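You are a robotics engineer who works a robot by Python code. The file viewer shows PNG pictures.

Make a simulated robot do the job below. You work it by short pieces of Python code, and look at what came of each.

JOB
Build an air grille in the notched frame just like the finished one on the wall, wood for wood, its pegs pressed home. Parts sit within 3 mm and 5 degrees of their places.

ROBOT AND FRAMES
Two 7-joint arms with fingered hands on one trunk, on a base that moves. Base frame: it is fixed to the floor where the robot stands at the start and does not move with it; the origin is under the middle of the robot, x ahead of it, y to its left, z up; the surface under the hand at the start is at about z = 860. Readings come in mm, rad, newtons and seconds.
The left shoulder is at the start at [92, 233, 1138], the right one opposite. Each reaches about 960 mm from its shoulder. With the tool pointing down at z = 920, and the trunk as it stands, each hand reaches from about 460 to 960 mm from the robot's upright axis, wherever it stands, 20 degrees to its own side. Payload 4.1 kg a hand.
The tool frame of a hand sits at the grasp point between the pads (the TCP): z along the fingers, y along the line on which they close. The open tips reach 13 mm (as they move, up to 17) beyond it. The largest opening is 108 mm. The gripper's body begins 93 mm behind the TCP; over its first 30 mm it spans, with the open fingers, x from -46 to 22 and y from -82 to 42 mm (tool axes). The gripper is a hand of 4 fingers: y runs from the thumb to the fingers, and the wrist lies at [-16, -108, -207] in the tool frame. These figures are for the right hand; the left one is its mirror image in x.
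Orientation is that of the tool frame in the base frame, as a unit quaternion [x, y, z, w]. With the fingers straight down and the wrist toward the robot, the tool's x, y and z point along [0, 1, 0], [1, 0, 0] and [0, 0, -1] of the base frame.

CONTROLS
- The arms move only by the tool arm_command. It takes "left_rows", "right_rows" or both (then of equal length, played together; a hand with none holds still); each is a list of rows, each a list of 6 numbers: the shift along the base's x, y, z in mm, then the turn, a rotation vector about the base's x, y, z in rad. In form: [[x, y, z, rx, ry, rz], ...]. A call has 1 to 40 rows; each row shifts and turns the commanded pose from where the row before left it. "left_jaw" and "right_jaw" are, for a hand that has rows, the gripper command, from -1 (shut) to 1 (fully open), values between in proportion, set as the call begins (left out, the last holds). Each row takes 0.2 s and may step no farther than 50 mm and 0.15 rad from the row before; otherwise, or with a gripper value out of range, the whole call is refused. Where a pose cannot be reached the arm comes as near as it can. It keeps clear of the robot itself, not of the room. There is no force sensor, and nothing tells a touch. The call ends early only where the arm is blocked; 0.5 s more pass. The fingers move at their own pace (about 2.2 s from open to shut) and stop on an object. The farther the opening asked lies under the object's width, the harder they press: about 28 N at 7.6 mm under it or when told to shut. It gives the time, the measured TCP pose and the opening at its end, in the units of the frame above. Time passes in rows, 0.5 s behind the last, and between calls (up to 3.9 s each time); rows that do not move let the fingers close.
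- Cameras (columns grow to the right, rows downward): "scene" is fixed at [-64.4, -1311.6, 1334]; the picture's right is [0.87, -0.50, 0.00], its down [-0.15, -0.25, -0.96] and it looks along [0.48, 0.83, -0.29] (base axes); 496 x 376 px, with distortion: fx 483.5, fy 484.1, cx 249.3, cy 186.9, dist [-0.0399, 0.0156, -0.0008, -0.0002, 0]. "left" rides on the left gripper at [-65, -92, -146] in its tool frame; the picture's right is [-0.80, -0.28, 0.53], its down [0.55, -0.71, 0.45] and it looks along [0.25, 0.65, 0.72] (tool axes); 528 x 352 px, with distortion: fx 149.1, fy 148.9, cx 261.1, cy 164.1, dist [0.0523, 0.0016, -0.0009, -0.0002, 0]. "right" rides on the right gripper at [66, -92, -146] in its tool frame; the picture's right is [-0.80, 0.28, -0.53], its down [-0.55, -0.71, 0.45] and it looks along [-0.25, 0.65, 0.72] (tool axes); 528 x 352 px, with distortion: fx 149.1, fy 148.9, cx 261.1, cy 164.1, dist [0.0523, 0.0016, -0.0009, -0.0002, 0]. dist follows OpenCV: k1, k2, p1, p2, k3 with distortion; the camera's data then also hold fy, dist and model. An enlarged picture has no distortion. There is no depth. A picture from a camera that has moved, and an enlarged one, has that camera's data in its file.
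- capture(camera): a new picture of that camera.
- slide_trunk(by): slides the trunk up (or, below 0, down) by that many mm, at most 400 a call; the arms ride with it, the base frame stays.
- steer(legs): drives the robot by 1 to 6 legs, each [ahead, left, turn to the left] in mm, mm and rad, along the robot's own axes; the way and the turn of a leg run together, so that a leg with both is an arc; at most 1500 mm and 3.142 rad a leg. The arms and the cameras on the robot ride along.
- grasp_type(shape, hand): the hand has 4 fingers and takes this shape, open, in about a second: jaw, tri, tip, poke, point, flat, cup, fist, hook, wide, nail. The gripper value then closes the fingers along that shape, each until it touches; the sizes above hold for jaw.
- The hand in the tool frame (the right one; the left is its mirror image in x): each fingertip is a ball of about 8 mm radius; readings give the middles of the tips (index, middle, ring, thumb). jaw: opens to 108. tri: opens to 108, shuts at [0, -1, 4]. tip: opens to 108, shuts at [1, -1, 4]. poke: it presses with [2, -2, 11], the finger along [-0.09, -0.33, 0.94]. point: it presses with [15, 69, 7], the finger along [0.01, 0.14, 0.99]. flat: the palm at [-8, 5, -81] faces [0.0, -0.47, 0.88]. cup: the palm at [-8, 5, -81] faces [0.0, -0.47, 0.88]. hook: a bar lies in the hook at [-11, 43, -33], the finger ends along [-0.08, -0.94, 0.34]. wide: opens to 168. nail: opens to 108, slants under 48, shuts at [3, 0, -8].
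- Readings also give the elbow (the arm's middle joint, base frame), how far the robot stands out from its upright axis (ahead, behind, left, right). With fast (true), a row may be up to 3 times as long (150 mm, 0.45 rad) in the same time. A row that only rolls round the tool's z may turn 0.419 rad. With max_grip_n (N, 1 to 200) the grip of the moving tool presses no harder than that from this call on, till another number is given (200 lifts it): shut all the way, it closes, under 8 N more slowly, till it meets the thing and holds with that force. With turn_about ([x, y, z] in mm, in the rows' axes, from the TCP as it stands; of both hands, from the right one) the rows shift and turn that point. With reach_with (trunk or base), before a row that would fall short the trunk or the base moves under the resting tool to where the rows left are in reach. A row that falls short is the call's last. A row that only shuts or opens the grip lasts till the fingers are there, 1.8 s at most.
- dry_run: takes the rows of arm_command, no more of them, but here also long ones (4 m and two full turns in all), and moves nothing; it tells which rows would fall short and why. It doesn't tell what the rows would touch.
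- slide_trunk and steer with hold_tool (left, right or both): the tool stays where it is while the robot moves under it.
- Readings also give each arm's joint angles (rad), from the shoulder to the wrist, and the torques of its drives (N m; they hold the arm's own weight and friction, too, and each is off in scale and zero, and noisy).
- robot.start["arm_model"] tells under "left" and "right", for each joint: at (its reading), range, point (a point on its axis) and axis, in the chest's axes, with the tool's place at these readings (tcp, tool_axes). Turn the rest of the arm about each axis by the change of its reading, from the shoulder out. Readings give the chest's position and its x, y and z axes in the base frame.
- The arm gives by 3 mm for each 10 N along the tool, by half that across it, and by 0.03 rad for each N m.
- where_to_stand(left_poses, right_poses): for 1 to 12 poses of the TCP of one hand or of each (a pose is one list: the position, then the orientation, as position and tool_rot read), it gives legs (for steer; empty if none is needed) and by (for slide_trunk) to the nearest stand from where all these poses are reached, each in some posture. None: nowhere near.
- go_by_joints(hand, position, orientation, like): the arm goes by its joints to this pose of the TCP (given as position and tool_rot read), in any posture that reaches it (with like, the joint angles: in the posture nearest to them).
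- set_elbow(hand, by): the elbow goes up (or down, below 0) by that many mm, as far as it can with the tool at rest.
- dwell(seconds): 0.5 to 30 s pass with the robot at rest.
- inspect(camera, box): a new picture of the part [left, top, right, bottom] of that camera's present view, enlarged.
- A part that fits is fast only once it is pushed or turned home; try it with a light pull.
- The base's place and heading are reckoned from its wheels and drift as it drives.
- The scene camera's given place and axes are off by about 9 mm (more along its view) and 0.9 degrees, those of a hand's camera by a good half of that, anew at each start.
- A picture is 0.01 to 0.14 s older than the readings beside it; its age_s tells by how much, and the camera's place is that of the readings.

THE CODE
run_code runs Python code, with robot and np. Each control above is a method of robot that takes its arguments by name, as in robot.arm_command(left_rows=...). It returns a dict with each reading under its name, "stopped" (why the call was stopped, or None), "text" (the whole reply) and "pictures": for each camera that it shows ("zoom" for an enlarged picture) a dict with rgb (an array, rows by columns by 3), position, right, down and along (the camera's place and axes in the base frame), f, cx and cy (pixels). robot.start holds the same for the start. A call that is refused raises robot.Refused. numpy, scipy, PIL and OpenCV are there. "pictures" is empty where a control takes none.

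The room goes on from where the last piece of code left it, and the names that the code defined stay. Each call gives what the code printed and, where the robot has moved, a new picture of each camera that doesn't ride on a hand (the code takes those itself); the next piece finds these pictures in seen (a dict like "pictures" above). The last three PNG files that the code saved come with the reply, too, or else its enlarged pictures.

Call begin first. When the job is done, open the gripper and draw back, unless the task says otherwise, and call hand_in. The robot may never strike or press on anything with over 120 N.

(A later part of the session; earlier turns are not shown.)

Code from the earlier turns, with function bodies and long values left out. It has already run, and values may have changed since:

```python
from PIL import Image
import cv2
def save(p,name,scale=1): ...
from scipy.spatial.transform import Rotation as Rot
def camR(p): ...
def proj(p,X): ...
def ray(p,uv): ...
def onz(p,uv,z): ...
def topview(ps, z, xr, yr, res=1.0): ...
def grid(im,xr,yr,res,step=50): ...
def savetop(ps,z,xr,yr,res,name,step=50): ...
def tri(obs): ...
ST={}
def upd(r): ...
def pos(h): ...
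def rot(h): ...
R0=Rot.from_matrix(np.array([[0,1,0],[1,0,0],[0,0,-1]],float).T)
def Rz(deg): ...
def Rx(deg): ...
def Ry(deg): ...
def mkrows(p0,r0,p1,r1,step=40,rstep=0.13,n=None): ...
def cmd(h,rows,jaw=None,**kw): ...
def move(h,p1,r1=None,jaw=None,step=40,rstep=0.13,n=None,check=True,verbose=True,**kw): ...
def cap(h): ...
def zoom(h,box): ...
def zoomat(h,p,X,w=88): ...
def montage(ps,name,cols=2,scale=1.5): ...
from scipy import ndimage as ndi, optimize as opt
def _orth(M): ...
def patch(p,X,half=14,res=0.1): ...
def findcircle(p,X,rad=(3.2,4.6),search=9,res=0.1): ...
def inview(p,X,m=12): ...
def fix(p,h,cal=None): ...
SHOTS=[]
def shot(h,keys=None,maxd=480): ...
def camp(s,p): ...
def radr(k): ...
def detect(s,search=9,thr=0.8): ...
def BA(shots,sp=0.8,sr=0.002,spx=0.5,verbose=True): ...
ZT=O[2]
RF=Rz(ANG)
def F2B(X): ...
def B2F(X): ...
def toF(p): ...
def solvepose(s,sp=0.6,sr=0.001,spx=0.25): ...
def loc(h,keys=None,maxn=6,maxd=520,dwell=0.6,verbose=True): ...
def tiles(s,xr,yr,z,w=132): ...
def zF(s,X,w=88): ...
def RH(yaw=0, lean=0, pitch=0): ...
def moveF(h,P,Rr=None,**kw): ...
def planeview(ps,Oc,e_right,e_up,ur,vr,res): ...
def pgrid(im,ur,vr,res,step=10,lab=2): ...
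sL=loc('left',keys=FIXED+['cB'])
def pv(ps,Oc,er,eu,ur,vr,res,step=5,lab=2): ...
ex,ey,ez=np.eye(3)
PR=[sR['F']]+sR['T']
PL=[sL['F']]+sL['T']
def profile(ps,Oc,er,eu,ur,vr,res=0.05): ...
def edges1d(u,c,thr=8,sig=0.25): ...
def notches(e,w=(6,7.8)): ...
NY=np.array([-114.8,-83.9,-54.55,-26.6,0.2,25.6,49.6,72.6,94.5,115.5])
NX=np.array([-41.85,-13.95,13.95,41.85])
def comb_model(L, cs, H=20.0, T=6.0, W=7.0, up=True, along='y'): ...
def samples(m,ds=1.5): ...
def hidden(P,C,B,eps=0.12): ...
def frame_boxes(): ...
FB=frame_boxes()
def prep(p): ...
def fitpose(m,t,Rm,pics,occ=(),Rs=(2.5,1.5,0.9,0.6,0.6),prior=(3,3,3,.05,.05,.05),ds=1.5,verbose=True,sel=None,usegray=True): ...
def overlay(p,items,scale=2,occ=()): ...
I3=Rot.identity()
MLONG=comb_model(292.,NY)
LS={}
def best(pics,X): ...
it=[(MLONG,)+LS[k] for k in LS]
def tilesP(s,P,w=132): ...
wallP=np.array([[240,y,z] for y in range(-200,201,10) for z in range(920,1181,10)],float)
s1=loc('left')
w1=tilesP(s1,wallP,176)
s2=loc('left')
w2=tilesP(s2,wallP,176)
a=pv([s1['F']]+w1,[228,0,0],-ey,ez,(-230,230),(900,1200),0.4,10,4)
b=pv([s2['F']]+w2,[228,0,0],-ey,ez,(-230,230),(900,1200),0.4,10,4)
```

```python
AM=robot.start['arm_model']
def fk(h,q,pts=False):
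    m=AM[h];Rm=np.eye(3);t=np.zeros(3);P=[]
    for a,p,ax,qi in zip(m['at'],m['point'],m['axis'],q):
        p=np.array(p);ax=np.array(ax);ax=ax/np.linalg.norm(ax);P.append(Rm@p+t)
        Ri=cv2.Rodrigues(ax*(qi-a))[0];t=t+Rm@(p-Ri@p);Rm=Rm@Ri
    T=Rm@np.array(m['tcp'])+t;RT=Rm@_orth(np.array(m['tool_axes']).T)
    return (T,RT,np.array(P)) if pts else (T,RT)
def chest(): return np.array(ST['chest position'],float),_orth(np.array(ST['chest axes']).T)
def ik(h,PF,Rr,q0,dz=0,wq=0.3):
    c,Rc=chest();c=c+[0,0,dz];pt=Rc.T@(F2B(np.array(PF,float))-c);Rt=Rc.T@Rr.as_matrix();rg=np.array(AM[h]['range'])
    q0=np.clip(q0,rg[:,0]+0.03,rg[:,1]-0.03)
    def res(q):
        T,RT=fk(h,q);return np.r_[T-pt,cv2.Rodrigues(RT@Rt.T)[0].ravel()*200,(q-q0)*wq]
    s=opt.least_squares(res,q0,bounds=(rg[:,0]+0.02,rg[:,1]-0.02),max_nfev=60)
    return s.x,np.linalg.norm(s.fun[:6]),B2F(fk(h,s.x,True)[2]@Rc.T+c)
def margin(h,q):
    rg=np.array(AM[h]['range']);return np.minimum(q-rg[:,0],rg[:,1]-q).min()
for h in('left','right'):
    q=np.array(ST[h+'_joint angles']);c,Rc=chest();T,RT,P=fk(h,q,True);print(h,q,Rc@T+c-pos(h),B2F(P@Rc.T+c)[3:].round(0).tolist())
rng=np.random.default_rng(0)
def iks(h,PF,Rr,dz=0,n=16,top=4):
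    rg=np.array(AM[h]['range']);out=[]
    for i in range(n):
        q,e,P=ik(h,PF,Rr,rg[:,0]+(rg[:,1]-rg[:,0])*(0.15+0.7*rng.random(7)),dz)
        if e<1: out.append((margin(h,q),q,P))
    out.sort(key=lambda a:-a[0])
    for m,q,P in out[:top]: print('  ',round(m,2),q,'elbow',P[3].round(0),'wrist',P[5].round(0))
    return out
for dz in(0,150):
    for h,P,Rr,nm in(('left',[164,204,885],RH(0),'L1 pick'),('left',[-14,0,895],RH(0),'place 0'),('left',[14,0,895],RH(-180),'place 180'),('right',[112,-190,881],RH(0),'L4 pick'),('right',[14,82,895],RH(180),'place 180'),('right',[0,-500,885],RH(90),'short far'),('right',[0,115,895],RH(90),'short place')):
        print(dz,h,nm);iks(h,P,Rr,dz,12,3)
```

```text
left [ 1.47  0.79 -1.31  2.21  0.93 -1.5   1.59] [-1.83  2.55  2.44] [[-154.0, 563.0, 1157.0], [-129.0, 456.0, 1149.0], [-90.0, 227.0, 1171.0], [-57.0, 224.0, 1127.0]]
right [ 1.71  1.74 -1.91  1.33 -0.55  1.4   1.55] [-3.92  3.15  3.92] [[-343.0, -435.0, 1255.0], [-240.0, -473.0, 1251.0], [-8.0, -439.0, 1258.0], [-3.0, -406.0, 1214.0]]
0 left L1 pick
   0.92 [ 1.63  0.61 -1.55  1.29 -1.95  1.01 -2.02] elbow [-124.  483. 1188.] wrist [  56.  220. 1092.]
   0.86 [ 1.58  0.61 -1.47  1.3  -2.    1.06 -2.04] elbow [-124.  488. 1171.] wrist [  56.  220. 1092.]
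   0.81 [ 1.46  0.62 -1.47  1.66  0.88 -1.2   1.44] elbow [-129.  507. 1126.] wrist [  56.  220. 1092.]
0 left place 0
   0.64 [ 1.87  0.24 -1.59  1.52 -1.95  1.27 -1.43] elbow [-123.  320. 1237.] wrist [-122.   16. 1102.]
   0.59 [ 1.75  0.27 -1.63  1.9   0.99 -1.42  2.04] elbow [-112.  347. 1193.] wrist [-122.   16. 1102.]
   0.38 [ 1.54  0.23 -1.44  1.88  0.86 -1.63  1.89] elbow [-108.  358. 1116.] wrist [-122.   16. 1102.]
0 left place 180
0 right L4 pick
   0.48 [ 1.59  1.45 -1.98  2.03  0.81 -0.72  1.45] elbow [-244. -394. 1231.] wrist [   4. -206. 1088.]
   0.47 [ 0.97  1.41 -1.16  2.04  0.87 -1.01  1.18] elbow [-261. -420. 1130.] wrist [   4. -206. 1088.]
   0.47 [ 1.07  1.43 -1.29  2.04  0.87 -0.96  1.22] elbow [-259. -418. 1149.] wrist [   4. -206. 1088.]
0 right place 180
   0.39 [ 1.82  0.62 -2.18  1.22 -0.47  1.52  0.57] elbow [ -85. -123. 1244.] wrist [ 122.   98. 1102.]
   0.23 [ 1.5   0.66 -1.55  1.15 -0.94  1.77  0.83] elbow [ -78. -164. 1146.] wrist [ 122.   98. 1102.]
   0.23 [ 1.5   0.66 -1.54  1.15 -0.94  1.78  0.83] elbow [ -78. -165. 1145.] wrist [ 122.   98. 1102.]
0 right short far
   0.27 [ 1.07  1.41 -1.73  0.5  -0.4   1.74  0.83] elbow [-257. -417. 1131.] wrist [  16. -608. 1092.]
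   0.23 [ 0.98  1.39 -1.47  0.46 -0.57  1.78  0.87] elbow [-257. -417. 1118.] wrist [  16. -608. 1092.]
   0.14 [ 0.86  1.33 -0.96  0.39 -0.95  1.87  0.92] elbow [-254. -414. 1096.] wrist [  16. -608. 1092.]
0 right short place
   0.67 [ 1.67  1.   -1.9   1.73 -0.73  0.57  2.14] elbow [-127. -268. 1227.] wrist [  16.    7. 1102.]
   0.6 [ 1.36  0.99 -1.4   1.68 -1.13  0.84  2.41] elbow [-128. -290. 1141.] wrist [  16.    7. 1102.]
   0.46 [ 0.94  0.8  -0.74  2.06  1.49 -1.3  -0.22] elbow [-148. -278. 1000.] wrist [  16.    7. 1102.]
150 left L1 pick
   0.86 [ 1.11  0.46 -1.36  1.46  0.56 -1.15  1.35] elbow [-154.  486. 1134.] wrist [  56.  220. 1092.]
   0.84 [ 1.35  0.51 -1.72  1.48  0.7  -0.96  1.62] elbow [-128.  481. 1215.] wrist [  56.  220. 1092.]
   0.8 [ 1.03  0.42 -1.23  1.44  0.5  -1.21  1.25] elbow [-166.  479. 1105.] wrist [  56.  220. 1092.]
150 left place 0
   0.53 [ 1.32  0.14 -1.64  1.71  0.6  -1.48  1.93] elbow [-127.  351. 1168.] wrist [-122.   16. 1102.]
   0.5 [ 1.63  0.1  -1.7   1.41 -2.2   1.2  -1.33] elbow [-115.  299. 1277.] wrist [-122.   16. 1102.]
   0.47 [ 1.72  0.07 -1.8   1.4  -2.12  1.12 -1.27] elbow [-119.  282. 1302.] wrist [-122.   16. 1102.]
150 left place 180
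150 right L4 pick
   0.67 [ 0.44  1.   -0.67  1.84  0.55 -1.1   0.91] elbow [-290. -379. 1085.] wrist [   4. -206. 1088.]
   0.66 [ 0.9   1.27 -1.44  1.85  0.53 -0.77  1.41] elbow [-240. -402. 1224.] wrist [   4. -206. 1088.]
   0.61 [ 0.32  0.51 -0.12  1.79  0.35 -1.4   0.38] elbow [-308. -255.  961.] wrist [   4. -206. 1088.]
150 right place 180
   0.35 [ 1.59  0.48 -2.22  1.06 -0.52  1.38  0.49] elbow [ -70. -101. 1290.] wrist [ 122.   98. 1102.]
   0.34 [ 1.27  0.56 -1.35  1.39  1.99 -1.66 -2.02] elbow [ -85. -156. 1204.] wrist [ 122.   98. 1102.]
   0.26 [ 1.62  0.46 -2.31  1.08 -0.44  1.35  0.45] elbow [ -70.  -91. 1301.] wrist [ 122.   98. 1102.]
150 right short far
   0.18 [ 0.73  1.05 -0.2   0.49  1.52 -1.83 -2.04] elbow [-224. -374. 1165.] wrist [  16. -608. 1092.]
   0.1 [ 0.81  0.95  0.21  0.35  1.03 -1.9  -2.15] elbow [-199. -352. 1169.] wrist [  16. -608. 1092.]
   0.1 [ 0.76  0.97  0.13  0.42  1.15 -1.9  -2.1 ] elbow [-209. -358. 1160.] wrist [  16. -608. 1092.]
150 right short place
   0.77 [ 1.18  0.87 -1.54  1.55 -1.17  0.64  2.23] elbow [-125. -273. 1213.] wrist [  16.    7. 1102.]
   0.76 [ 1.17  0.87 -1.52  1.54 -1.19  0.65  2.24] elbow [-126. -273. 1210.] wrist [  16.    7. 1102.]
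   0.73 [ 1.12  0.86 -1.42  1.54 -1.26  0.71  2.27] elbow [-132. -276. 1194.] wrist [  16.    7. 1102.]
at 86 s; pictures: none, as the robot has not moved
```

```python
def ikm(h,PF,Rr,q0,dz=0):
    c,Rc=chest();c=c+[0,0,dz];pt=Rc.T@(F2B(np.array(PF,float))-c);Rt=Rc.T@Rr.as_matrix();rg=np.array(AM[h]['range']);mid=rg.mean(1);hw=(rg[:,1]-rg[:,0])/2
    q0=np.clip(q0,rg[:,0]+0.03,rg[:,1]-0.03)
    def res(q):
        T,RT=fk(h,q);return np.r_[T-pt,cv2.Rodrigues(RT@Rt.T)[0].ravel()*200,(q-q0)*0.5,((q-mid)/hw)**3*1.5]
    s=opt.least_squares(res,q0,bounds=(rg[:,0]+0.02,rg[:,1]-0.02),max_nfev=60)
    return s.x,np.linalg.norm(s.fun[:6]),B2F(fk(h,s.x,True)[2]@Rc.T+c)
for dz in(0,100,200):
    print(dz);q=np.array([0.9,1.27,-1.44,1.85,0.53,-0.77,1.41])
    for P,Rr,nm in [([112,-190,881],RH(0),'L4'),([164,217,885],RH(0),'L1'),([228,245,880],RH(0,25),'L3'),([42,0,890],RH(0),'L2pl')]+[([-20,0,950],RH(y),y) for y in range(0,181,30)]+[([-42,-13,888],RH(180),'pl'),([14,82,888],RH(180),'pl'),([0,0,950],RH(135),''),([0,115,888],RH(90),'s'),([0,-115,888],RH(90),'s'),([0,-300,888],RH(90),'s'),([0,-500,888],RH(90),'s')]:
        q,e,Pj=ikm('right',P,Rr,q,dz);print('  ',nm,round(e,1),round(margin('right',q),2),q,Pj[3].round(0))
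```

```text
0
   L4 0.0 0.47 [ 1.04  1.43 -1.24  2.04  0.87 -0.97  1.2 ] [-260. -419. 1143.]
   L1 0.0 0.68 [ 1.47  0.52 -1.46  1.59  0.88 -1.33  1.59] [ -71. -116. 1120.]
   L3 0.0 0.71 [ 1.3   0.38 -1.42  1.41  0.24 -1.3   1.67] [ -82.  -87. 1039.]
   L2pl 0.0 0.21 [ 1.26  1.14 -1.41  2.3   0.74 -1.37  1.66] [-166. -341. 1133.]
   0 0.1 0.02 [ 0.86  0.9  -0.71  2.49  0.78 -1.94  1.42] [-175. -315.  997.]
   30 0.0 0.04 [ 0.94  1.21 -0.84  2.47  1.   -1.33  1.01] [-216. -385. 1084.]
   60 0.0 0.16 [ 0.93  1.26 -0.76  2.35  1.39 -1.09  0.33] [-228. -396. 1097.]
   90 0.0 0.35 [ 1.08  1.25 -0.86  2.16  1.88 -1.1  -0.4 ] [-209. -383. 1127.]
   120 0.0 0.56 [ 1.18  1.14 -0.89  1.95  2.14 -1.38 -0.96] [-172. -347. 1127.]
   150 0.0 0.42 [ 1.39  1.05 -1.13  1.8   2.31 -1.59 -1.46] [-138. -303. 1166.]
   180 0.0 0.28 [ 1.61  0.95 -1.42  1.73  2.37 -1.73 -1.95] [-116. -251. 1219.]
   pl 0.0 0.4 [ 1.53  0.98 -1.48  1.84  2.29 -1.61 -1.96] [-119. -267. 1194.]
   pl 0.0 0.33 [ 1.57  0.69 -1.45  1.49  2.29 -1.68 -1.97] [ -80. -166. 1176.]
    0.0 0.56 [ 1.4   1.09 -1.17  1.78  2.3  -1.44 -1.32] [-147. -314. 1176.]
   s 0.0 0.45 [ 1.2   0.98 -1.12  2.07  1.62 -0.96 -0.22] [-137. -301. 1098.]
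   s 0.0 0.51 [ 0.87  1.38 -0.8   2.    1.99 -1.11 -0.79] [-264. -421. 1115.]
   s 0.0 0.63 [ 0.61  1.5  -0.55  1.65  2.18 -1.38 -1.25] [-323. -449. 1122.]
   s 0.0 0.22 [ 0.85  1.41 -0.74  0.84  2.15 -1.78 -1.8 ] [-273. -427. 1123.]
100
   L4 0.0 0.58 [ 0.94  1.33 -1.37  1.93  0.64 -0.84  1.34] [-248. -410. 1198.]
   L1 0.0 0.73 [ 1.27  0.43 -1.44  1.48  0.67 -1.28  1.57] [ -84. -108. 1134.]
   L3 0.0 0.67 [ 1.1   0.27 -1.37  1.22  0.03 -1.18  1.66] [-112.  -70. 1059.]
   L2pl 0.0 0.32 [ 0.96  1.02 -1.34  2.19  0.49 -1.36  1.61] [-179. -336. 1132.]
   0 0.0 0.06 [ 1.03  1.1  -1.33  2.45  0.57 -1.52  1.71] [-183. -353. 1170.]
   30 0.0 0.1 [ 1.02  1.25 -1.32  2.41  0.65 -1.05  1.18] [-218. -388. 1198.]
   60 0.0 0.19 [ 1.01  1.29 -1.22  2.32  1.11 -0.78  0.41] [-228. -397. 1208.]
   90 0.0 0.37 [ 0.97  1.2  -1.    2.15  1.7  -0.96 -0.46] [-211. -381. 1185.]
   120 0.0 0.57 [ 1.04  1.08 -0.98  1.94  2.   -1.27 -1.05] [-175. -346. 1178.]
   150 0.0 0.51 [ 1.23  0.99 -1.18  1.79  2.15 -1.5  -1.53] [-135. -300. 1210.]
   180 0.0 0.38 [ 1.44  0.89 -1.44  1.73  2.2  -1.63 -1.98] [-106. -249. 1255.]
   pl 0.0 0.48 [ 1.36  0.89 -1.5   1.79  2.11 -1.53 -2.  ] [-111. -260. 1226.]
   pl 0.0 0.4 [ 1.41  0.61 -1.47  1.43  2.14 -1.61 -2.03] [ -77. -157. 1208.]
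    0.0 0.66 [ 1.24  1.03 -1.2   1.77  2.16 -1.35 -1.38] [-143. -312. 1217.]
   s 0.0 0.52 [ 0.99  0.88 -1.12  1.99  1.43 -0.94 -0.29] [-151. -293. 1117.]
   s 0.0 0.57 [ 0.7   1.26 -0.81  1.95  1.83 -1.04 -0.85] [-265. -413. 1152.]
   s 0.0 0.71 [ 0.49  1.37 -0.55  1.6   2.04 -1.3  -1.33] [-319. -442. 1162.]
   s 0.0 0.28 [ 0.74  1.26 -0.65  0.71  2.02 -1.73 -1.92] [-256. -410. 1164.]
200
   L4 0.0 0.76 [ 0.77  1.18 -1.36  1.75  0.45 -0.75  1.4 ] [-244. -393. 1228.]
   L1 0.0 0.71 [ 1.08  0.31 -1.39  1.27  0.49 -1.18  1.51] [-114.  -88. 1154.]
   L3 0.0 0.54 [ 0.98  0.14 -1.37  0.92 -0.15 -0.99  1.74] [-148.  -36. 1106.]
   L2pl 0.0 0.53 [ 0.58  0.79 -1.06  1.99  0.24 -1.35  1.35] [-241. -307. 1094.]
   0 0.0 0.23 [ 0.65  0.92 -1.16  2.28  0.28 -1.52  1.51] [-233. -339. 1138.]
   30 0.0 0.25 [ 0.68  1.08 -1.18  2.27  0.44 -1.05  1.06] [-245. -378. 1187.]
   60 0.0 0.32 [ 0.82  1.17 -1.26  2.2   0.88 -0.7   0.4 ] [-232. -387. 1237.]
   90 0.0 0.46 [ 0.83  1.1  -1.08  2.05  1.55 -0.87 -0.54] [-215. -370. 1227.]
   120 0.0 0.66 [ 0.91  0.99 -1.04  1.86  1.85 -1.2  -1.14] [-181. -334. 1221.]
   150 0.0 0.58 [ 1.09  0.9  -1.22  1.71  2.   -1.43 -1.61] [-137. -288. 1249.]
   180 0.0 0.45 [ 1.28  0.8  -1.46  1.65  2.04 -1.56 -2.04] [-103. -237. 1288.]
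   pl 0.0 0.53 [ 1.19  0.79 -1.51  1.65  1.96 -1.48 -2.06] [-112. -243. 1254.]
   pl 0.0 0.44 [ 1.26  0.5  -1.48  1.28  1.99 -1.57 -2.12] [ -85. -135. 1237.]
    0.0 0.71 [ 1.09  0.93 -1.22  1.69  2.01 -1.29 -1.46] [-144. -299. 1253.]
   s 0.0 0.67 [ 0.81  0.75 -1.1   1.84  1.3  -0.92 -0.42] [-176. -274. 1142.]
   s 0.0 0.7 [ 0.57  1.11 -0.82  1.81  1.69 -1.   -0.96] [-269. -393. 1185.]
   s 0.0 0.75 [ 0.43  1.2  -0.57  1.46  1.92 -1.26 -1.44] [-311. -422. 1199.]
   s 7.6 0.29 [ 0.75  1.   -0.34  0.36  1.59 -1.72 -2.15] [-212. -360. 1206.]
at 86 s; pictures: none, as the robot has not moved
```

```python
moveF('left',[-20,330,1000],RH(-20))
r=upd(robot.slide_trunk(by=120));print(pos('left'),pos('right'),r['chest position'])
moveF('right',[-70,-300,1120],RH(70))
q,e,Pj=ikm('right',[-70,-300,1120],RH(70),np.array([1.01,1.29,-1.22,2.2,1.11,-0.78,0.41]));print(q,e,Pj[3])
r=upd(robot.go_by_joints(hand='right',position=list(map(float,F2B([-70,-300,1120.]))),orientation=list(map(float,RH(70).as_quat())),like=list(map(float,q))));print(r['text'])
```

```text
left at [558.3 147.5 999.8] err [ 0.65  0.64 -0.2 ] rot err deg [-0.35 -0.09 -0.29] gap 14.6
[ 560.9  146.3 1117.7] [ 523.2 -513.5 1166.3] [3.8, -2.4, 1244.9]
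right at [ 455.3 -477.6 1121. ] err [-1.83 -0.53  1.  ] rot err deg [-0.06  0.25 -0.21] gap 27.5
[-0.    1.51  0.37  1.97  2.08 -1.44 -0.69] 0.007315495795746739 [-415.07 -474.04 1232.94]
clock: 95.2
left_position: [560.9, 146.2, 1118.0]
left_tool_rot: [0.842, 0.54, -0.002, 0.001]
left_finger_gap: 14.6
left_shape: jaw
left_fingertips: [[-8.3, 16.5, 5.2], [10.0, 16.4, 4.6], [27.8, 17.1, 0.0], [-0.2, -17.0, 3.4]]
left_joint angles: [1.342, 1.241, -1.192, 2.398, 1.077, -1.183, 1.147]
left_joint torques: [16.97, 6.5, 10.01, 0.11, -1.11, 0.45, 0.03]
left_elbow: [335.6, 525.2, 1313.1]
right_position: [455.8, -477.8, 1120.9]
right_tool_rot: [0.213, 0.977, -0.001, 0.001]
right_finger_gap: 27.5
right_shape: jaw
right_fingertips: [[8.7, 20.5, 4.7], [-9.8, 21.5, 3.6], [-26.7, 22.4, 0.0], [-0.6, -22.2, 3.3]]
right_joint angles: [-0.012, 1.482, 0.391, 1.984, 2.058, -1.452, -0.679]
right_joint torques: [10.2, 19.54, 10.09, 0.09, -0.45, 0.55, 0.25]
right_elbow: [99.0, -622.8, 1230.0]
trunk travel left (down, up): [-752.0, 188.0]
robot x, y, heading: [2.7, 1.8, 0.0]
stands out: [625.0, 289.0, 596.0, 692.0]
chest position: [4.5, -1.1, 1250.0]
chest axes: [[1.0, 0.0, -0.0031], [0.0, 1.0, 0.001], [0.0031, -0.001, 1.0]]
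at 95 s; pictures: scene
```

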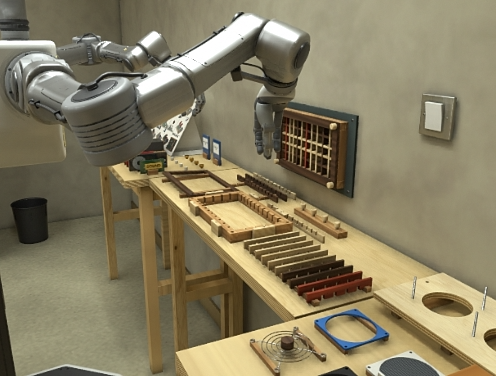

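```python
MOUNT={}
for h in('left','right'):
    Ms=[s['tr'].inv()*Rot.from_matrix(_orth(camR(s['raw']))) for s in SHOTS if s['h']==h]
    MOUNT[h]=(np.array([65.5*(1 if h=='right' else -1),-92,-145.6]),Rot.concatenate(Ms).mean())
    print(MOUNT[h][1].as_matrix().round(4).tolist())
def toolF(s):
    p=s['raw'];d=s.get('d',np.zeros(6));Rc=Rot.from_rotvec(d[3:])*Rot.from_matrix(_orth(camR(p)))
    Rt=Rc*MOUNT[s['h']][1].inv();T=p['position']+d[:3]-Rt.apply(MOUNT[s['h']][0])
    return B2F(T),RF.inv()*Rt
def RHF(yaw=0,lean=0,pitch=0): return Rz(yaw)*Ry(-lean)*Rx(pitch)*R0
upd(robot.grasp_type(shape='tri',hand='right'))
moveF('right',[90,-370,1030],RH(35),jaw=-0.75)
s3=loc('right');print(toolF(s3)[0],B2F(pos('right')),ST['right_fingertips'])
tiles(s3,(-100,230),(-520,50),885,150);print(len(s3['T']))
savetop([s3['F']]+s3['T'],886.4,(-120,260),(-540,60),0.38,'a.png',20)
```

```text
[[-0.798, 0.5489, 0.2487], [-0.2829, -0.7057, 0.6496], [0.5321, 0.448, 0.7184]]
[[-0.7973, -0.5497, -0.2493], [0.2829, -0.7051, 0.6503], [-0.5332, 0.4479, 0.7177]]
right at [ 613.  -558.5 1026.7] err [ 2.02  1.22 -3.3 ] rot err deg [0.37 0.18 0.18] gap 27.0
loc right ['s3', 'D', 'C', 's2'] d [ 1.74  0.54 -1.44] [ 0.   -0.05  0.03] res px [0.15 0.09 0.04 0.24]
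[  92.39 -367.17 1026.81] [  91.71 -368.64 1026.5 ] [[8.8, 11.4, 4.7], [-8.9, 11.5, 3.1], [-27.9, -8.6, -61.5], [1.6, -10.3, 2.0]]
11
at 98 s; pictures: scene, a.png
```

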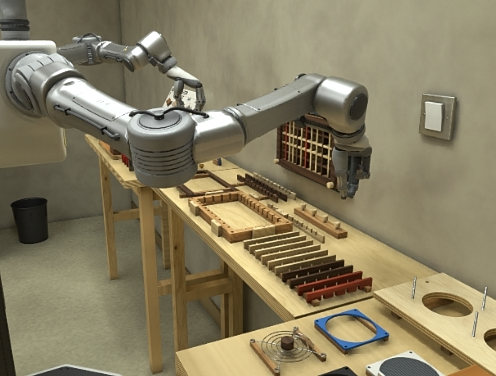

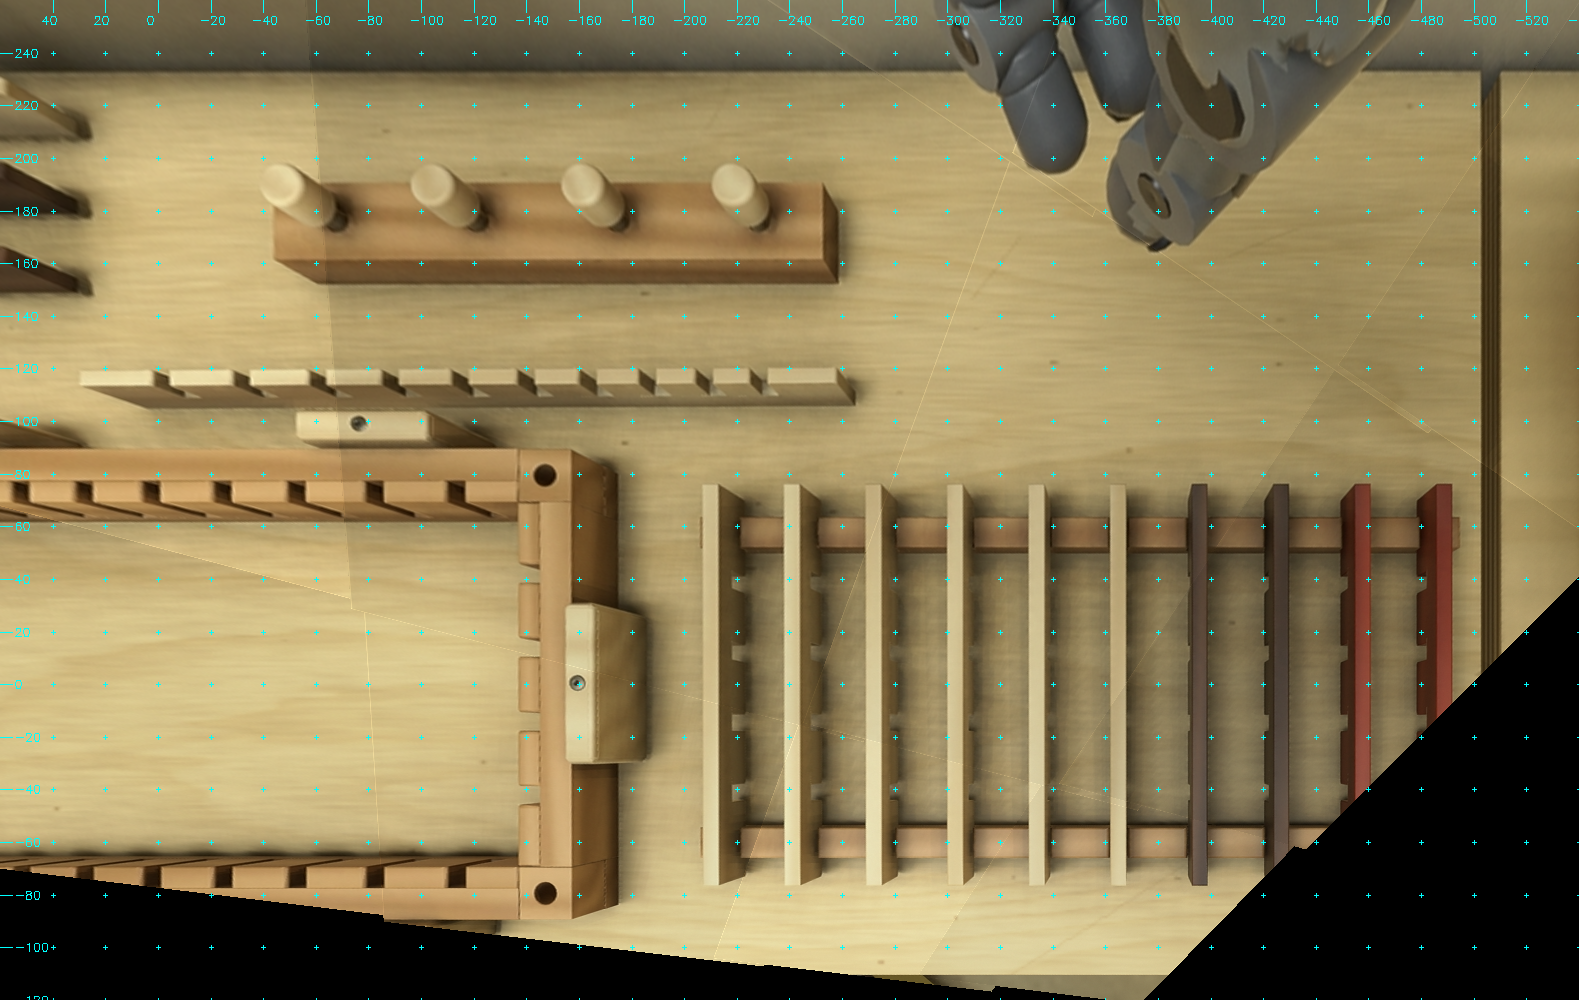

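```python
MSHORT=comb_model(152.3,NX,up=False,along='x')
SS={}
for i in range(10):
    SS[i]=fitpose(MSHORT,[0,-209.8-31*i,886.4],I3,s3['T'],Rs=(1.5,0.9,0.6),usegray=False)
LS['L4']=fitpose(MLONG,[117.5,-110.5,882.3],Rz(180.2),s3['T'],occ=[(FB,np.zeros(3),I3)])
moveF('left',[0,470,1060],RH(-10))
moveF('right',[40,-100,1000],RH(15))
moveF('right',[100,215,960],RH(0))
r=upd(robot.dwell(seconds=1));print(r['text'])
```

```text
fit t [   0.11 -210.12  886.67] rot [0.28 0.18 0.16] n 325 med 0.035 sd [0.24 0.25 0.45] [0.48 0.58 0.32]
fit t [   0.03 -241.14  887.03] rot [0.68 0.   0.08] n 330 med 0.046 sd [0.32 0.24 0.53] [0.52 0.7  0.32]
fit t [   0.05 -272.16  887.3 ] rot [1.75 0.16 0.11] n 335 med 0.048 sd [0.43 0.22 0.63] [0.48 1.01 0.34]
fit t [  -1.25 -302.95  887.04] rot [ 2.3  -2.76 -0.57] n 303 med 0.066 sd [1.45 0.32 1.39] [0.45 2.92 0.68]
fit t [  -0.76 -333.82  886.63] rot [ 0.5  -1.22 -0.12] n 282 med 0.029 sd [1.26 0.15 1.18] [0.37 2.5  0.31]
fit t [  -1.28 -364.76  885.41] rot [ 0.26 -3.08  0.01] n 320 med 0.03 sd [1.47 0.04 1.09] [0.19 4.18 0.07]
fit t [  -1.55 -395.56  882.51] rot [-1.32 -2.3   0.21] n 291 med 0.12 sd [1.01 0.19 1.86] [0.29 2.38 0.2 ]
fit t [   2.55 -428.33  879.61] rot [ 1.   -0.03  0.03] n 288 med 0.043 sd [1.76 0.8  3.91] [0.36 1.78 0.35]
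fit t [   0.07 -457.69  886.95] rot [ 0.05  0.05 -0.03] n 275 med 0.046 sd [0.31 0.26 0.84] [0.25 0.96 0.29]
fit t [   0.2  -488.6   886.97] rot [-0.    0.39 -0.13] n 197 med 0.053 sd [0.31 0.69 1.64] [0.32 1.05 0.43]
fit t [ 119.98 -109.09  880.31] rot [   0.93    0.72 -179.58] n 692 med 0.078 sd [0.31 0.45 0.64] [0.17 0.2  0.08]
left at [ 586.1  285.  1060.3] err [-2.75  0.2   0.3 ] rot err deg [ 0.07 -0.09 -0.18] gap 14.6
right at [ 586.4 -287.  1003.7] err [ 3.53 -0.43  3.7 ] rot err deg [-0.09  0.07  0.  ] gap 13.8
right at [665.7  21.9 956.3] err [-2.31 -0.68 -3.7 ] rot err deg [ 0.01  0.16 -0.08] gap 13.8
clock: 105.5
left_position: [586.2, 287.1, 1058.9]
left_tool_rot: [0.792, 0.61, 0.001, 0.0]
left_finger_gap: 14.6
left_shape: jaw
left_fingertips: [[-8.3, 16.5, 5.2], [10.0, 16.4, 4.6], [27.8, 17.1, 0.0], [-0.2, -17.0, 3.4]]
left_joint angles: [1.119, 1.478, -1.19, 2.314, 0.991, -0.995, 1.049]
left_joint torques: [15.34, 9.02, 10.3, 0.59, -0.99, 0.45, 0.01]
left_elbow: [251.6, 581.1, 1293.3]
right_position: [665.8, 22.4, 956.0]
right_tool_rot: [0.735, 0.678, -0.001, -0.002]
right_finger_gap: 13.8
right_shape: tri
right_fingertips: [[10.8, 13.7, 3.6], [-8.4, 13.8, 3.9], [-27.5, -7.3, -59.7], [0.8, -15.8, 3.2]]
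right_joint angles: [0.948, 0.293, -0.951, 1.724, 0.347, -1.728, 1.285]
right_joint torques: [24.53, 1.93, 8.08, 4.93, -1.61, 0.15, 0.17]
right_elbow: [410.4, -270.5, 1049.6]
trunk travel left (down, up): [-752.0, 188.0]
robot x, y, heading: [2.7, 1.8, 0.0]
stands out: [722.0, 289.0, 659.0, 335.0]
chest position: [6.2, 2.2, 1245.3]
chest axes: [[1.0, 0.0, -0.0041], [0.0, 1.0, -0.0016], [0.0041, 0.0016, 1.0]]
at 106 s; pictures: scene
```

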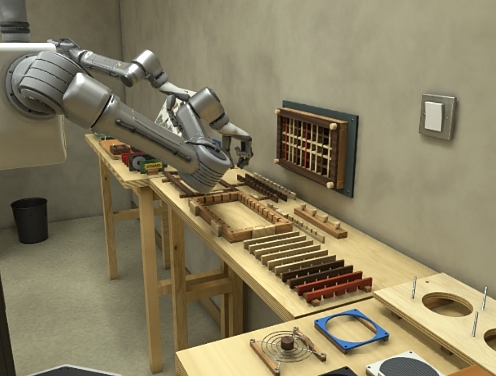

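```python
r=upd(robot.set_elbow(hand='right',by=170));print(r['right_elbow'],r['right_joint angles'],pos('right'))
moveF('right',[150,218,925],RH(0),step=20)
print(ST['right_elbow'])
sR=loc('right');sL=loc('left');print(toolF(sR)[0],B2F(pos('right')))
montage([sR['raw'],sL['raw']],'a.png',cols=1,scale=2)
```

```text
[467.5, -312.0, 1223.5] [1.403, 0.546, -1.545, 1.808, 0.754, -1.389, 1.796] [665.3  22.1 956.3]
right at [719.3  23.  926.4] err [1.21 1.45 1.4 ] rot err deg [ 0.16 -0.17  0.08] gap 13.8
[468.0, -290.3, 1206.6]
loc right ['A', 's1'] d [-0.46 -0.42 -0.76] [ 0.03  0.01 -0.09] res px [0.19 0.24]
loc left ['s6', 'A', 's1'] d [-0.56 -0.89 -0.4 ] [0.01 0.11 0.03] res px [0.23 0.21 0.17]
[150.99 218.88 925.75] [150.99 219.54 926.3 ]
at 110 s; pictures: scene, a.png
```

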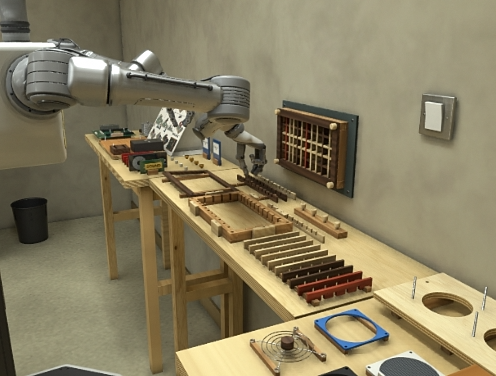

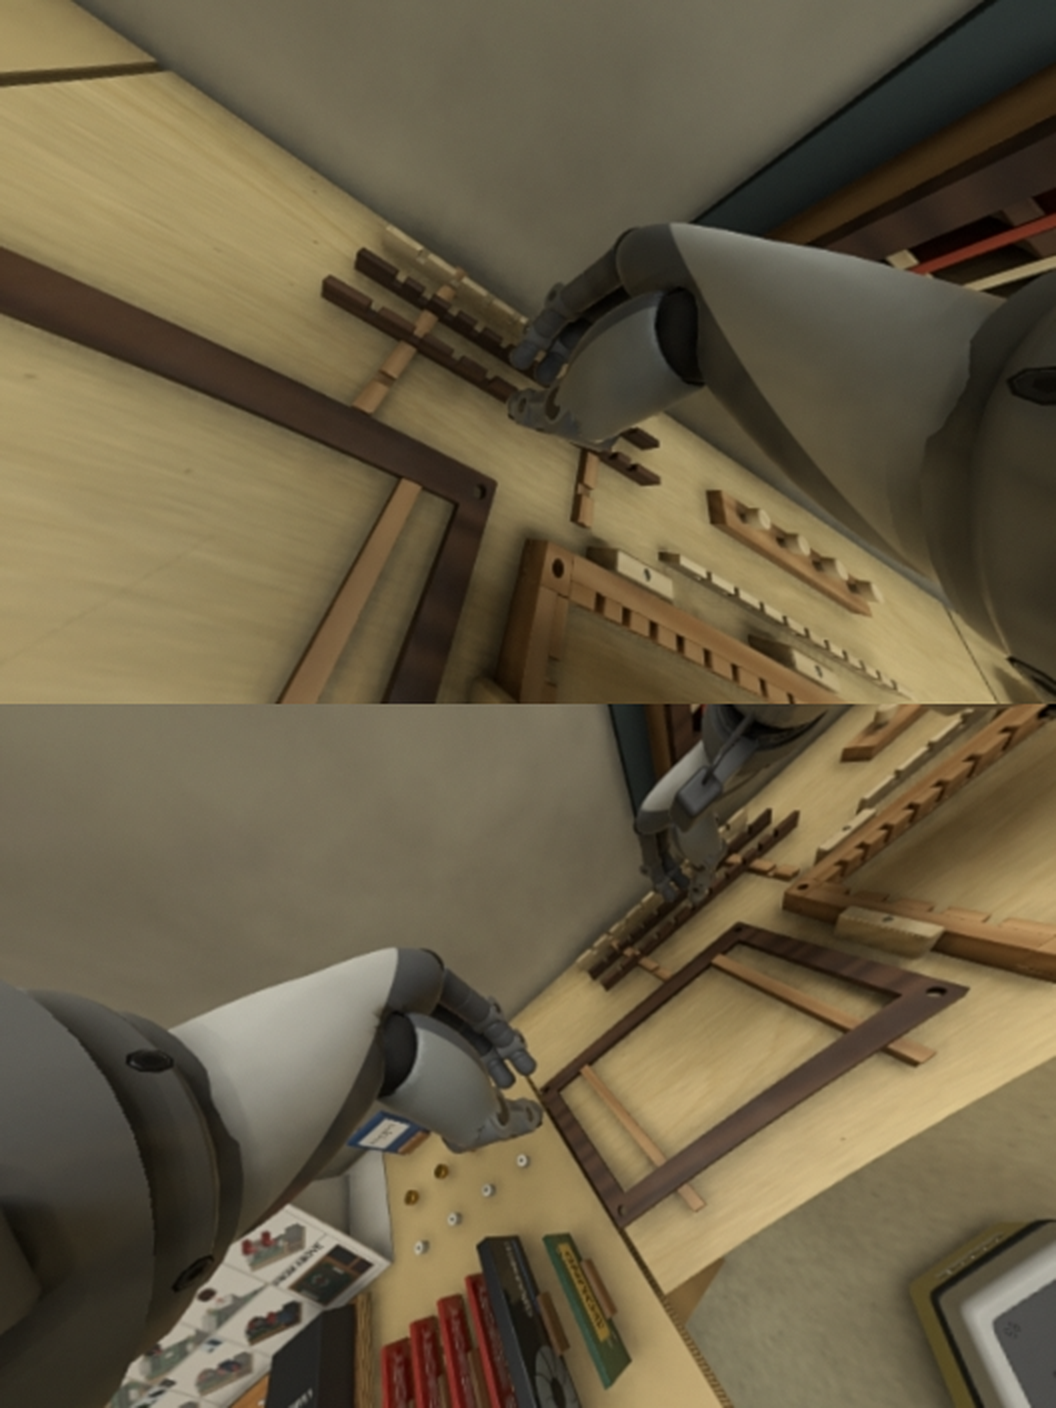

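```python
def slat_pics(s,m,t,Rm,w=110):
    P,_=samples(m,4);W=Rm.apply(P)+t
    uv=proj(s['F'],W);u=uv[:,0] if s['h']=='right' else 522-uv[:,0];v=uv[:,1]
    blocked=((u>285)&(v>130)&(v<205))|((u>350)&(v>115)&(v<205+(u-350)*0.75))
    return tilesP(s,W[~blocked],w)
def rel(s,t,Rm):
    T,RT=toolF(s);return RT.inv().apply(t-T),RT.inv()*Rm
def rv(Rr): return np.degrees(Rr.as_rotvec())
def delta(h,dF,drot=(0,0,0),n=1,about=None,jaw=None,**kw):
    # shift (frame axes, mm) and turn (frame axes, deg)
    row=list(map(float,np.r_[RF.apply(np.array(dF,float)),RF.apply(np.radians(np.array(drot,float)))]/n))
    if about is not None: kw['turn_about']=list(map(float,RF.apply(np.array(about,float))))
    return cmd(h,[row]*n,jaw,**kw)
def showfit(s,items,pts,name='a.png',occ=(),scale=1.5):
    montage([overlay(best(s['T'],np.array(X,float)),items,scale,occ) for X in pts],name,cols=2,scale=1)
T,RT=toolF(sR)
delta('right',np.array([164.5,217.4,903])-T,rv(RHF(0)*RT.inv()),n=3)
s=loc('right');pics=slat_pics(s,MLONG,np.array([164,204.7,886.4]),Rz(180));print(len(pics))
t,Rm=fitpose(MLONG,[164,204.7,886.4],Rz(180),pics)
T,RT=toolF(s);print(T,rv(RT*R0.inv()),B2F(pos('right')))
showfit(s,[(MLONG,t,Rm)],[[164,330,880],[164,240,880],[164,70,880]])
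```

```text
loc right ['A', 's1'] d [ 0.65 -1.86 -0.08] [-0.   -0.01 -0.01] res px [0.13 0.12]
7
fit t [163.79 204.38 886.37] rot [ -1.38   0.02 179.95] n 575 med 0.055 sd [0.11 0.1  0.18] [0.11 0.21 0.06]
[163.23 217.16 902.03] [ 0.07 -0.06 -0.11] [162.91 215.98 901.7 ]
at 112 s; pictures: scene, a.png
```

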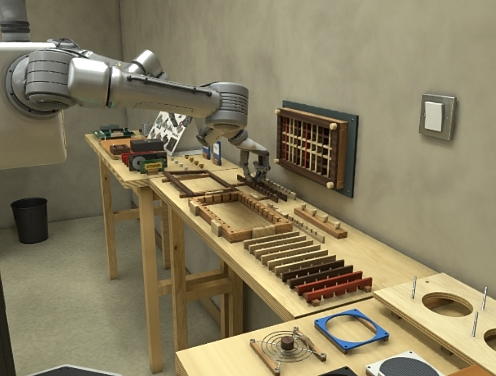

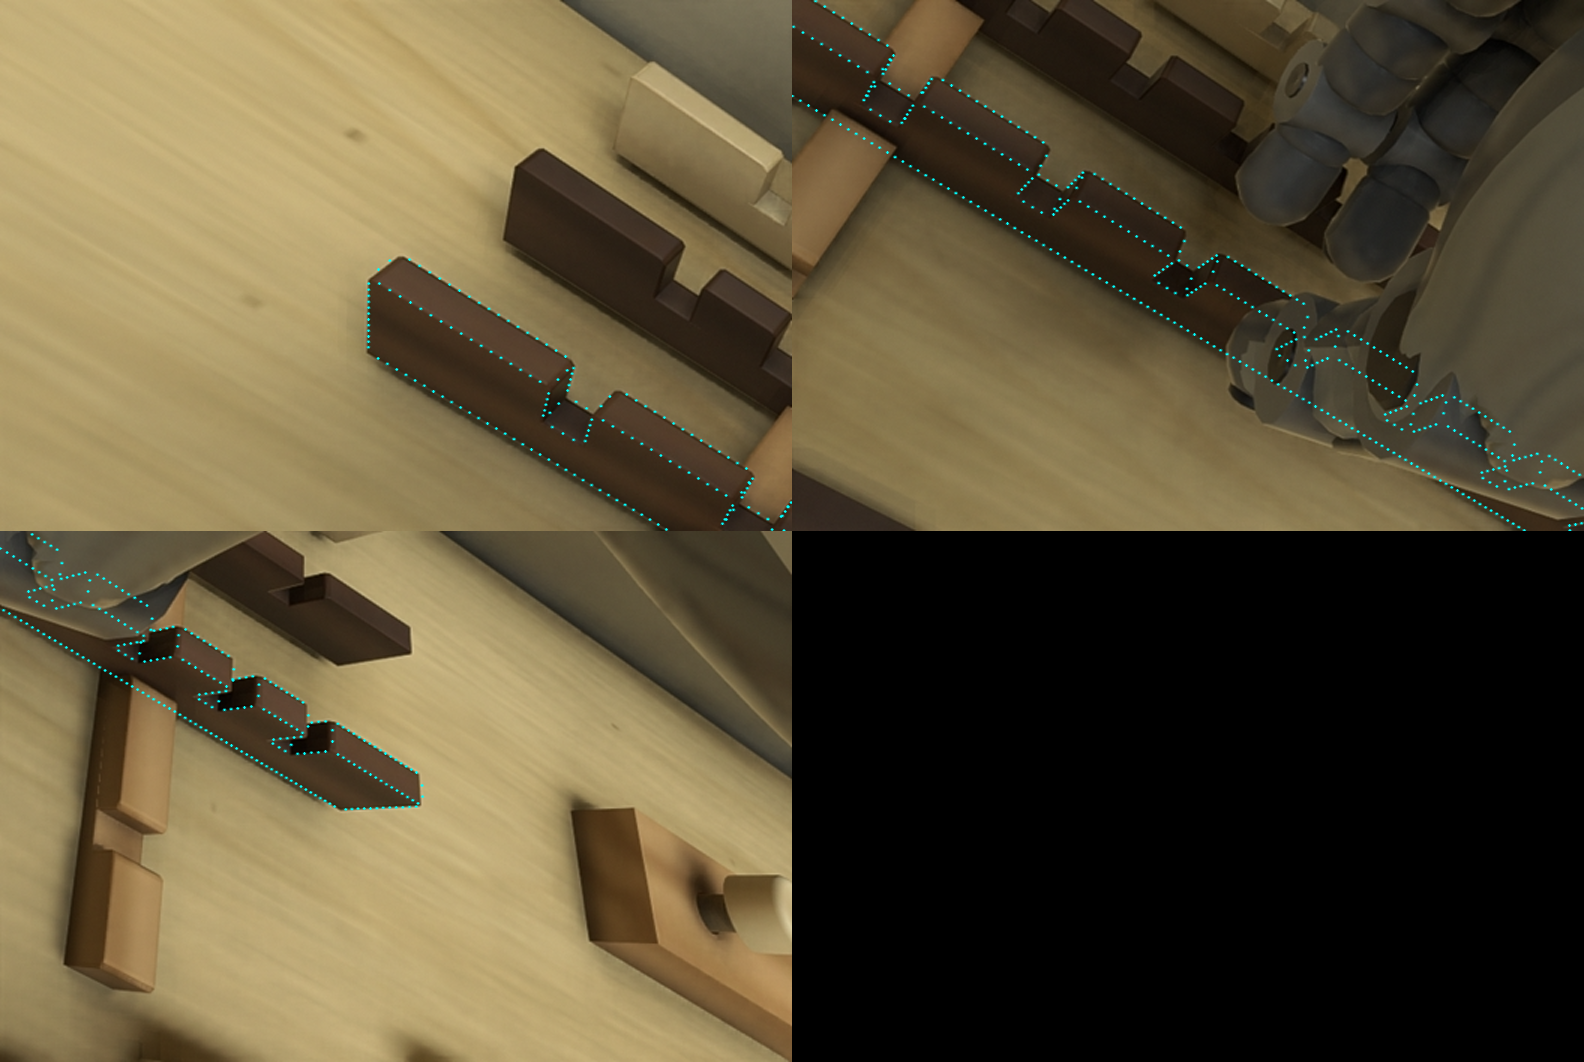

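```python
def tipsF(s):
    T,RT=toolF(s);return RT.apply(np.array(ST[s['h']+'_fingertips']))+T
def drawballs(p,C,r=8,scale=2):
    im=cv2.resize(p['rgb'],None,fx=scale,fy=scale,interpolation=cv2.INTER_CUBIC)
    for c in C:
        d=c-p['position'];d/=np.linalg.norm(d);a=np.cross(d,[0,0,1]);a/=np.linalg.norm(a);b=np.cross(d,a)
        th=np.linspace(0,2*np.pi,40);uv=(proj(p,c+r*(np.cos(th)[:,None]*a+np.sin(th)[:,None]*b))+.5)*scale-.5
        for u,v in uv:
            if np.isfinite(u): cv2.circle(im,(int(u*8),int(v*8)),8,(0,255,255),-1,cv2.LINE_AA,3)
    return im
moveF('left',[120,420,960],RH(-45))
s=loc('right');sL=loc('left')
tp=tipsF(s);print(tp)
z1=zF(s,tp[0],70);z2=zF(sL,tp[0],70)
montage([drawballs(z1,tp[[0,1,3]]),drawballs(z2,tp[[0,1,3]])],'a.png',cols=1,scale=1);save(sL['raw'],'b.png',2)
```

```text
left at [704.3 223.7 962.6] err [-0.14 -1.61  2.6 ] rot err deg [-0.03 -0.25  0.22] gap 14.6
loc right ['A', 's1'] d [ 0.7  -1.92 -0.08] [-0.   -0.01 -0.01] res px [0.13 0.12]
loc left ['s6', 'A', 's1'] d [-0.58  0.08  0.21] [-0.01  0.03  0.01] res px [0.06 0.1  0.08]
[[176.74 227.95 898.7 ]
 [176.8  208.75 898.37]
 [155.58 189.62 961.92]
 [147.22 218.01 899.05]]
at 114 s; pictures: scene, a.png, b.png
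```

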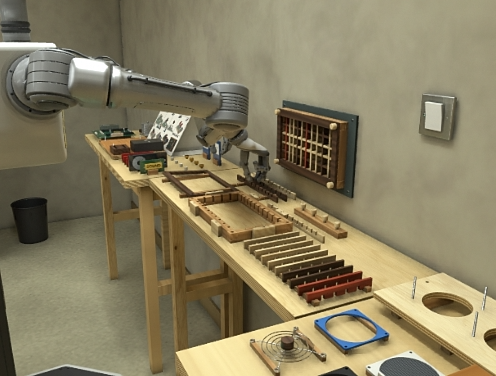

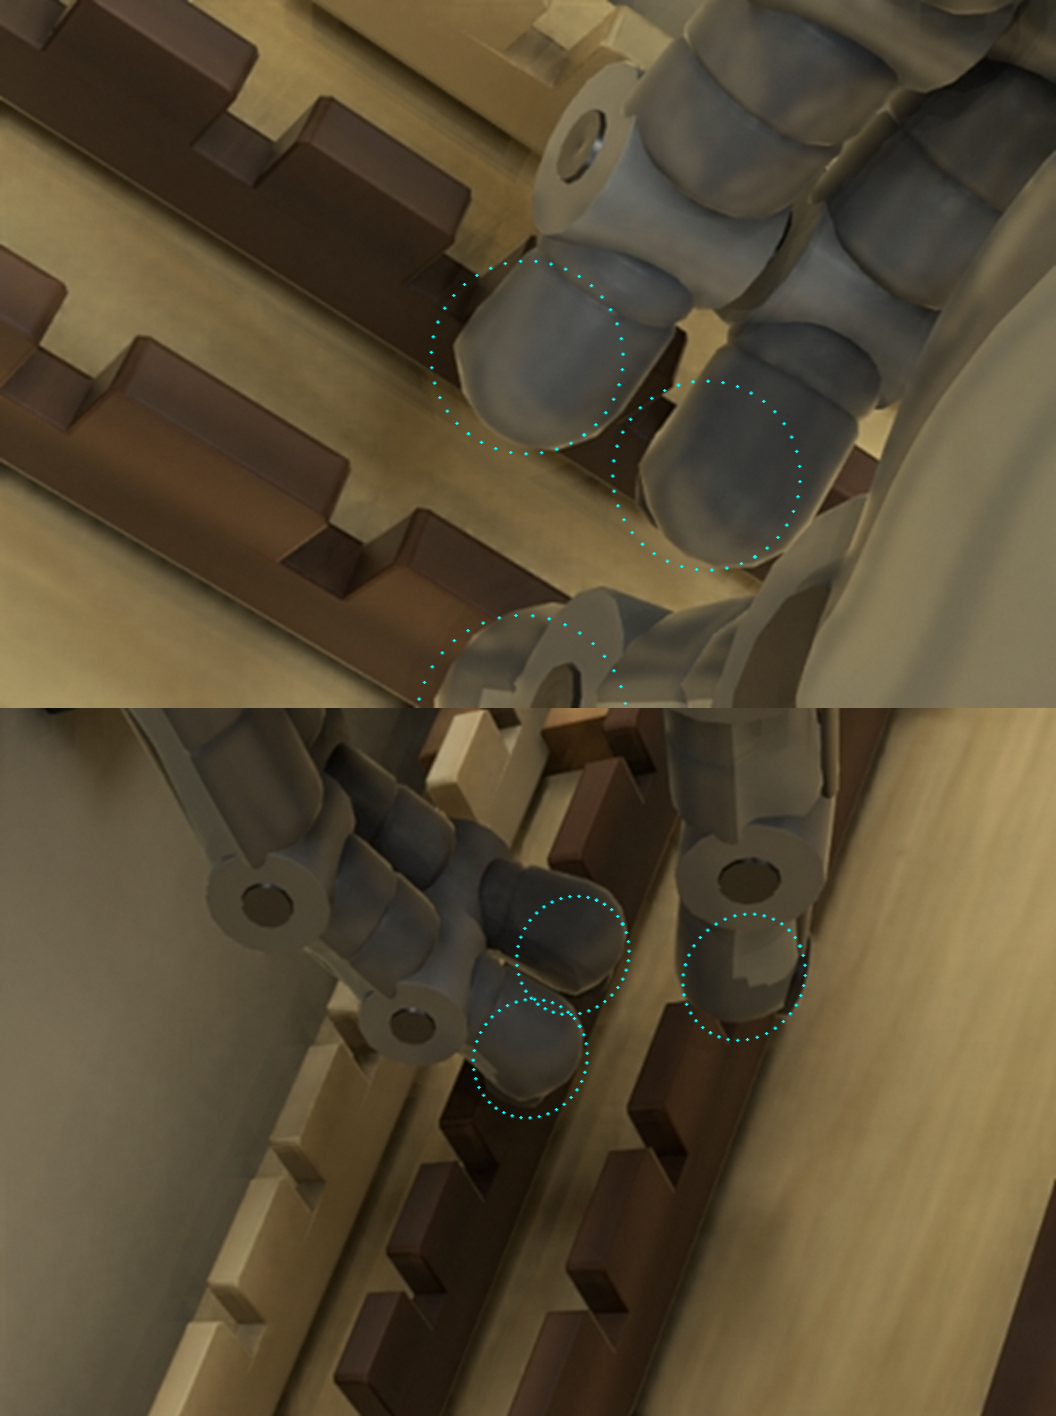

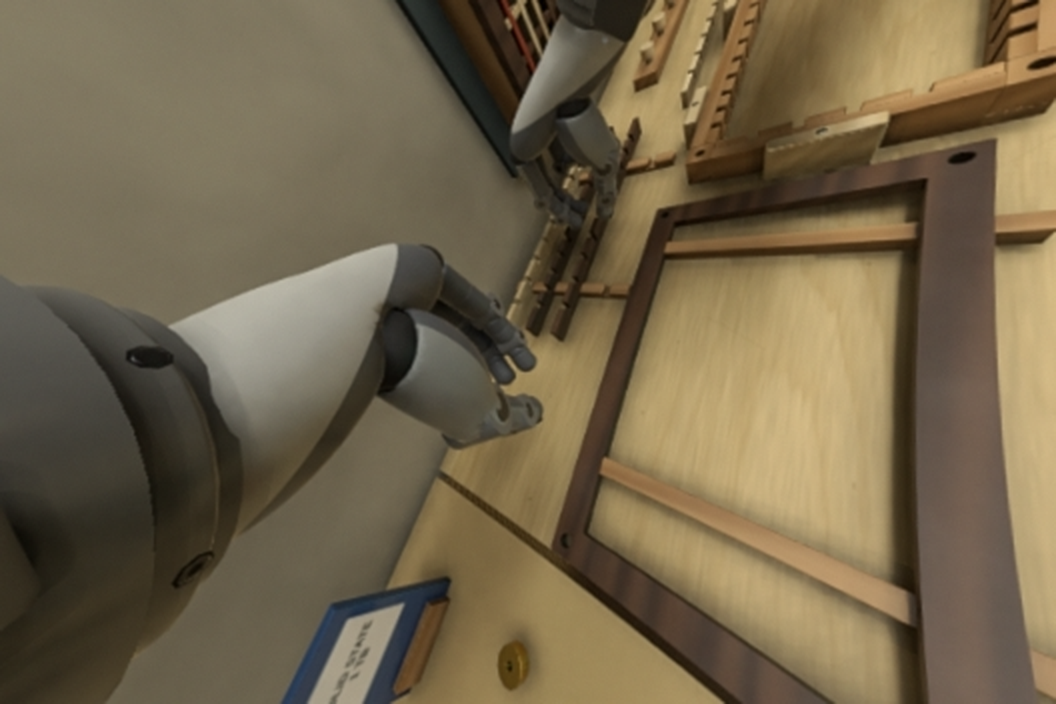

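```python
T,RT=toolF(s)
delta('right',np.array([164.5,217.7,884.3])-T,rv(RHF(0)*RT.inv()),n=3)
def measure(h,m,t,Rm,occ=(),w=110,keys=None,Rs=(2.5,1.5,0.9,0.6,0.6),dwell=0.6,prior=(3,3,3,.05,.05,.05)):
    s=loc(h,keys=keys,dwell=dwell,verbose=False);pics=slat_pics(s,m,np.array(t,float),Rm,w)
    t,Rm=fitpose(m,t,Rm,pics,occ=occ,Rs=Rs,prior=prior);T,RT=toolF(s)
    print('  tool',T,rv(RT*R0.inv()),'lm',list(s['obs']),'read',B2F(pos(h)))
    return s,t,Rm
s,t,Rm=measure('right',MLONG,[164,204.7,886.4],Rz(180))
sL=loc('left');z1=zF(s,[164,217,882],70);z2=zF(sL,[164,217,882],70);montage([z1,z2],'a.png',cols=2,scale=1.5)
```

```text
fit t [164.03 204.21 885.99] rot [  5.12   0.   179.91] n 574 med 0.106 sd [0.11 0.1  0.16] [0.11 0.29 0.07]
  tool [165.63 216.68 885.5 ] [-0.03 -0.17 -0.08] lm ['A', 's1'] read [164.7  216.23 886.1 ]
loc left ['s6', 'A', 's1'] d [-0.54  0.22  0.12] [-0.02  0.01 -0.02] res px [0.03 0.12 0.15]
at 117 s; pictures: scene, a.png
```

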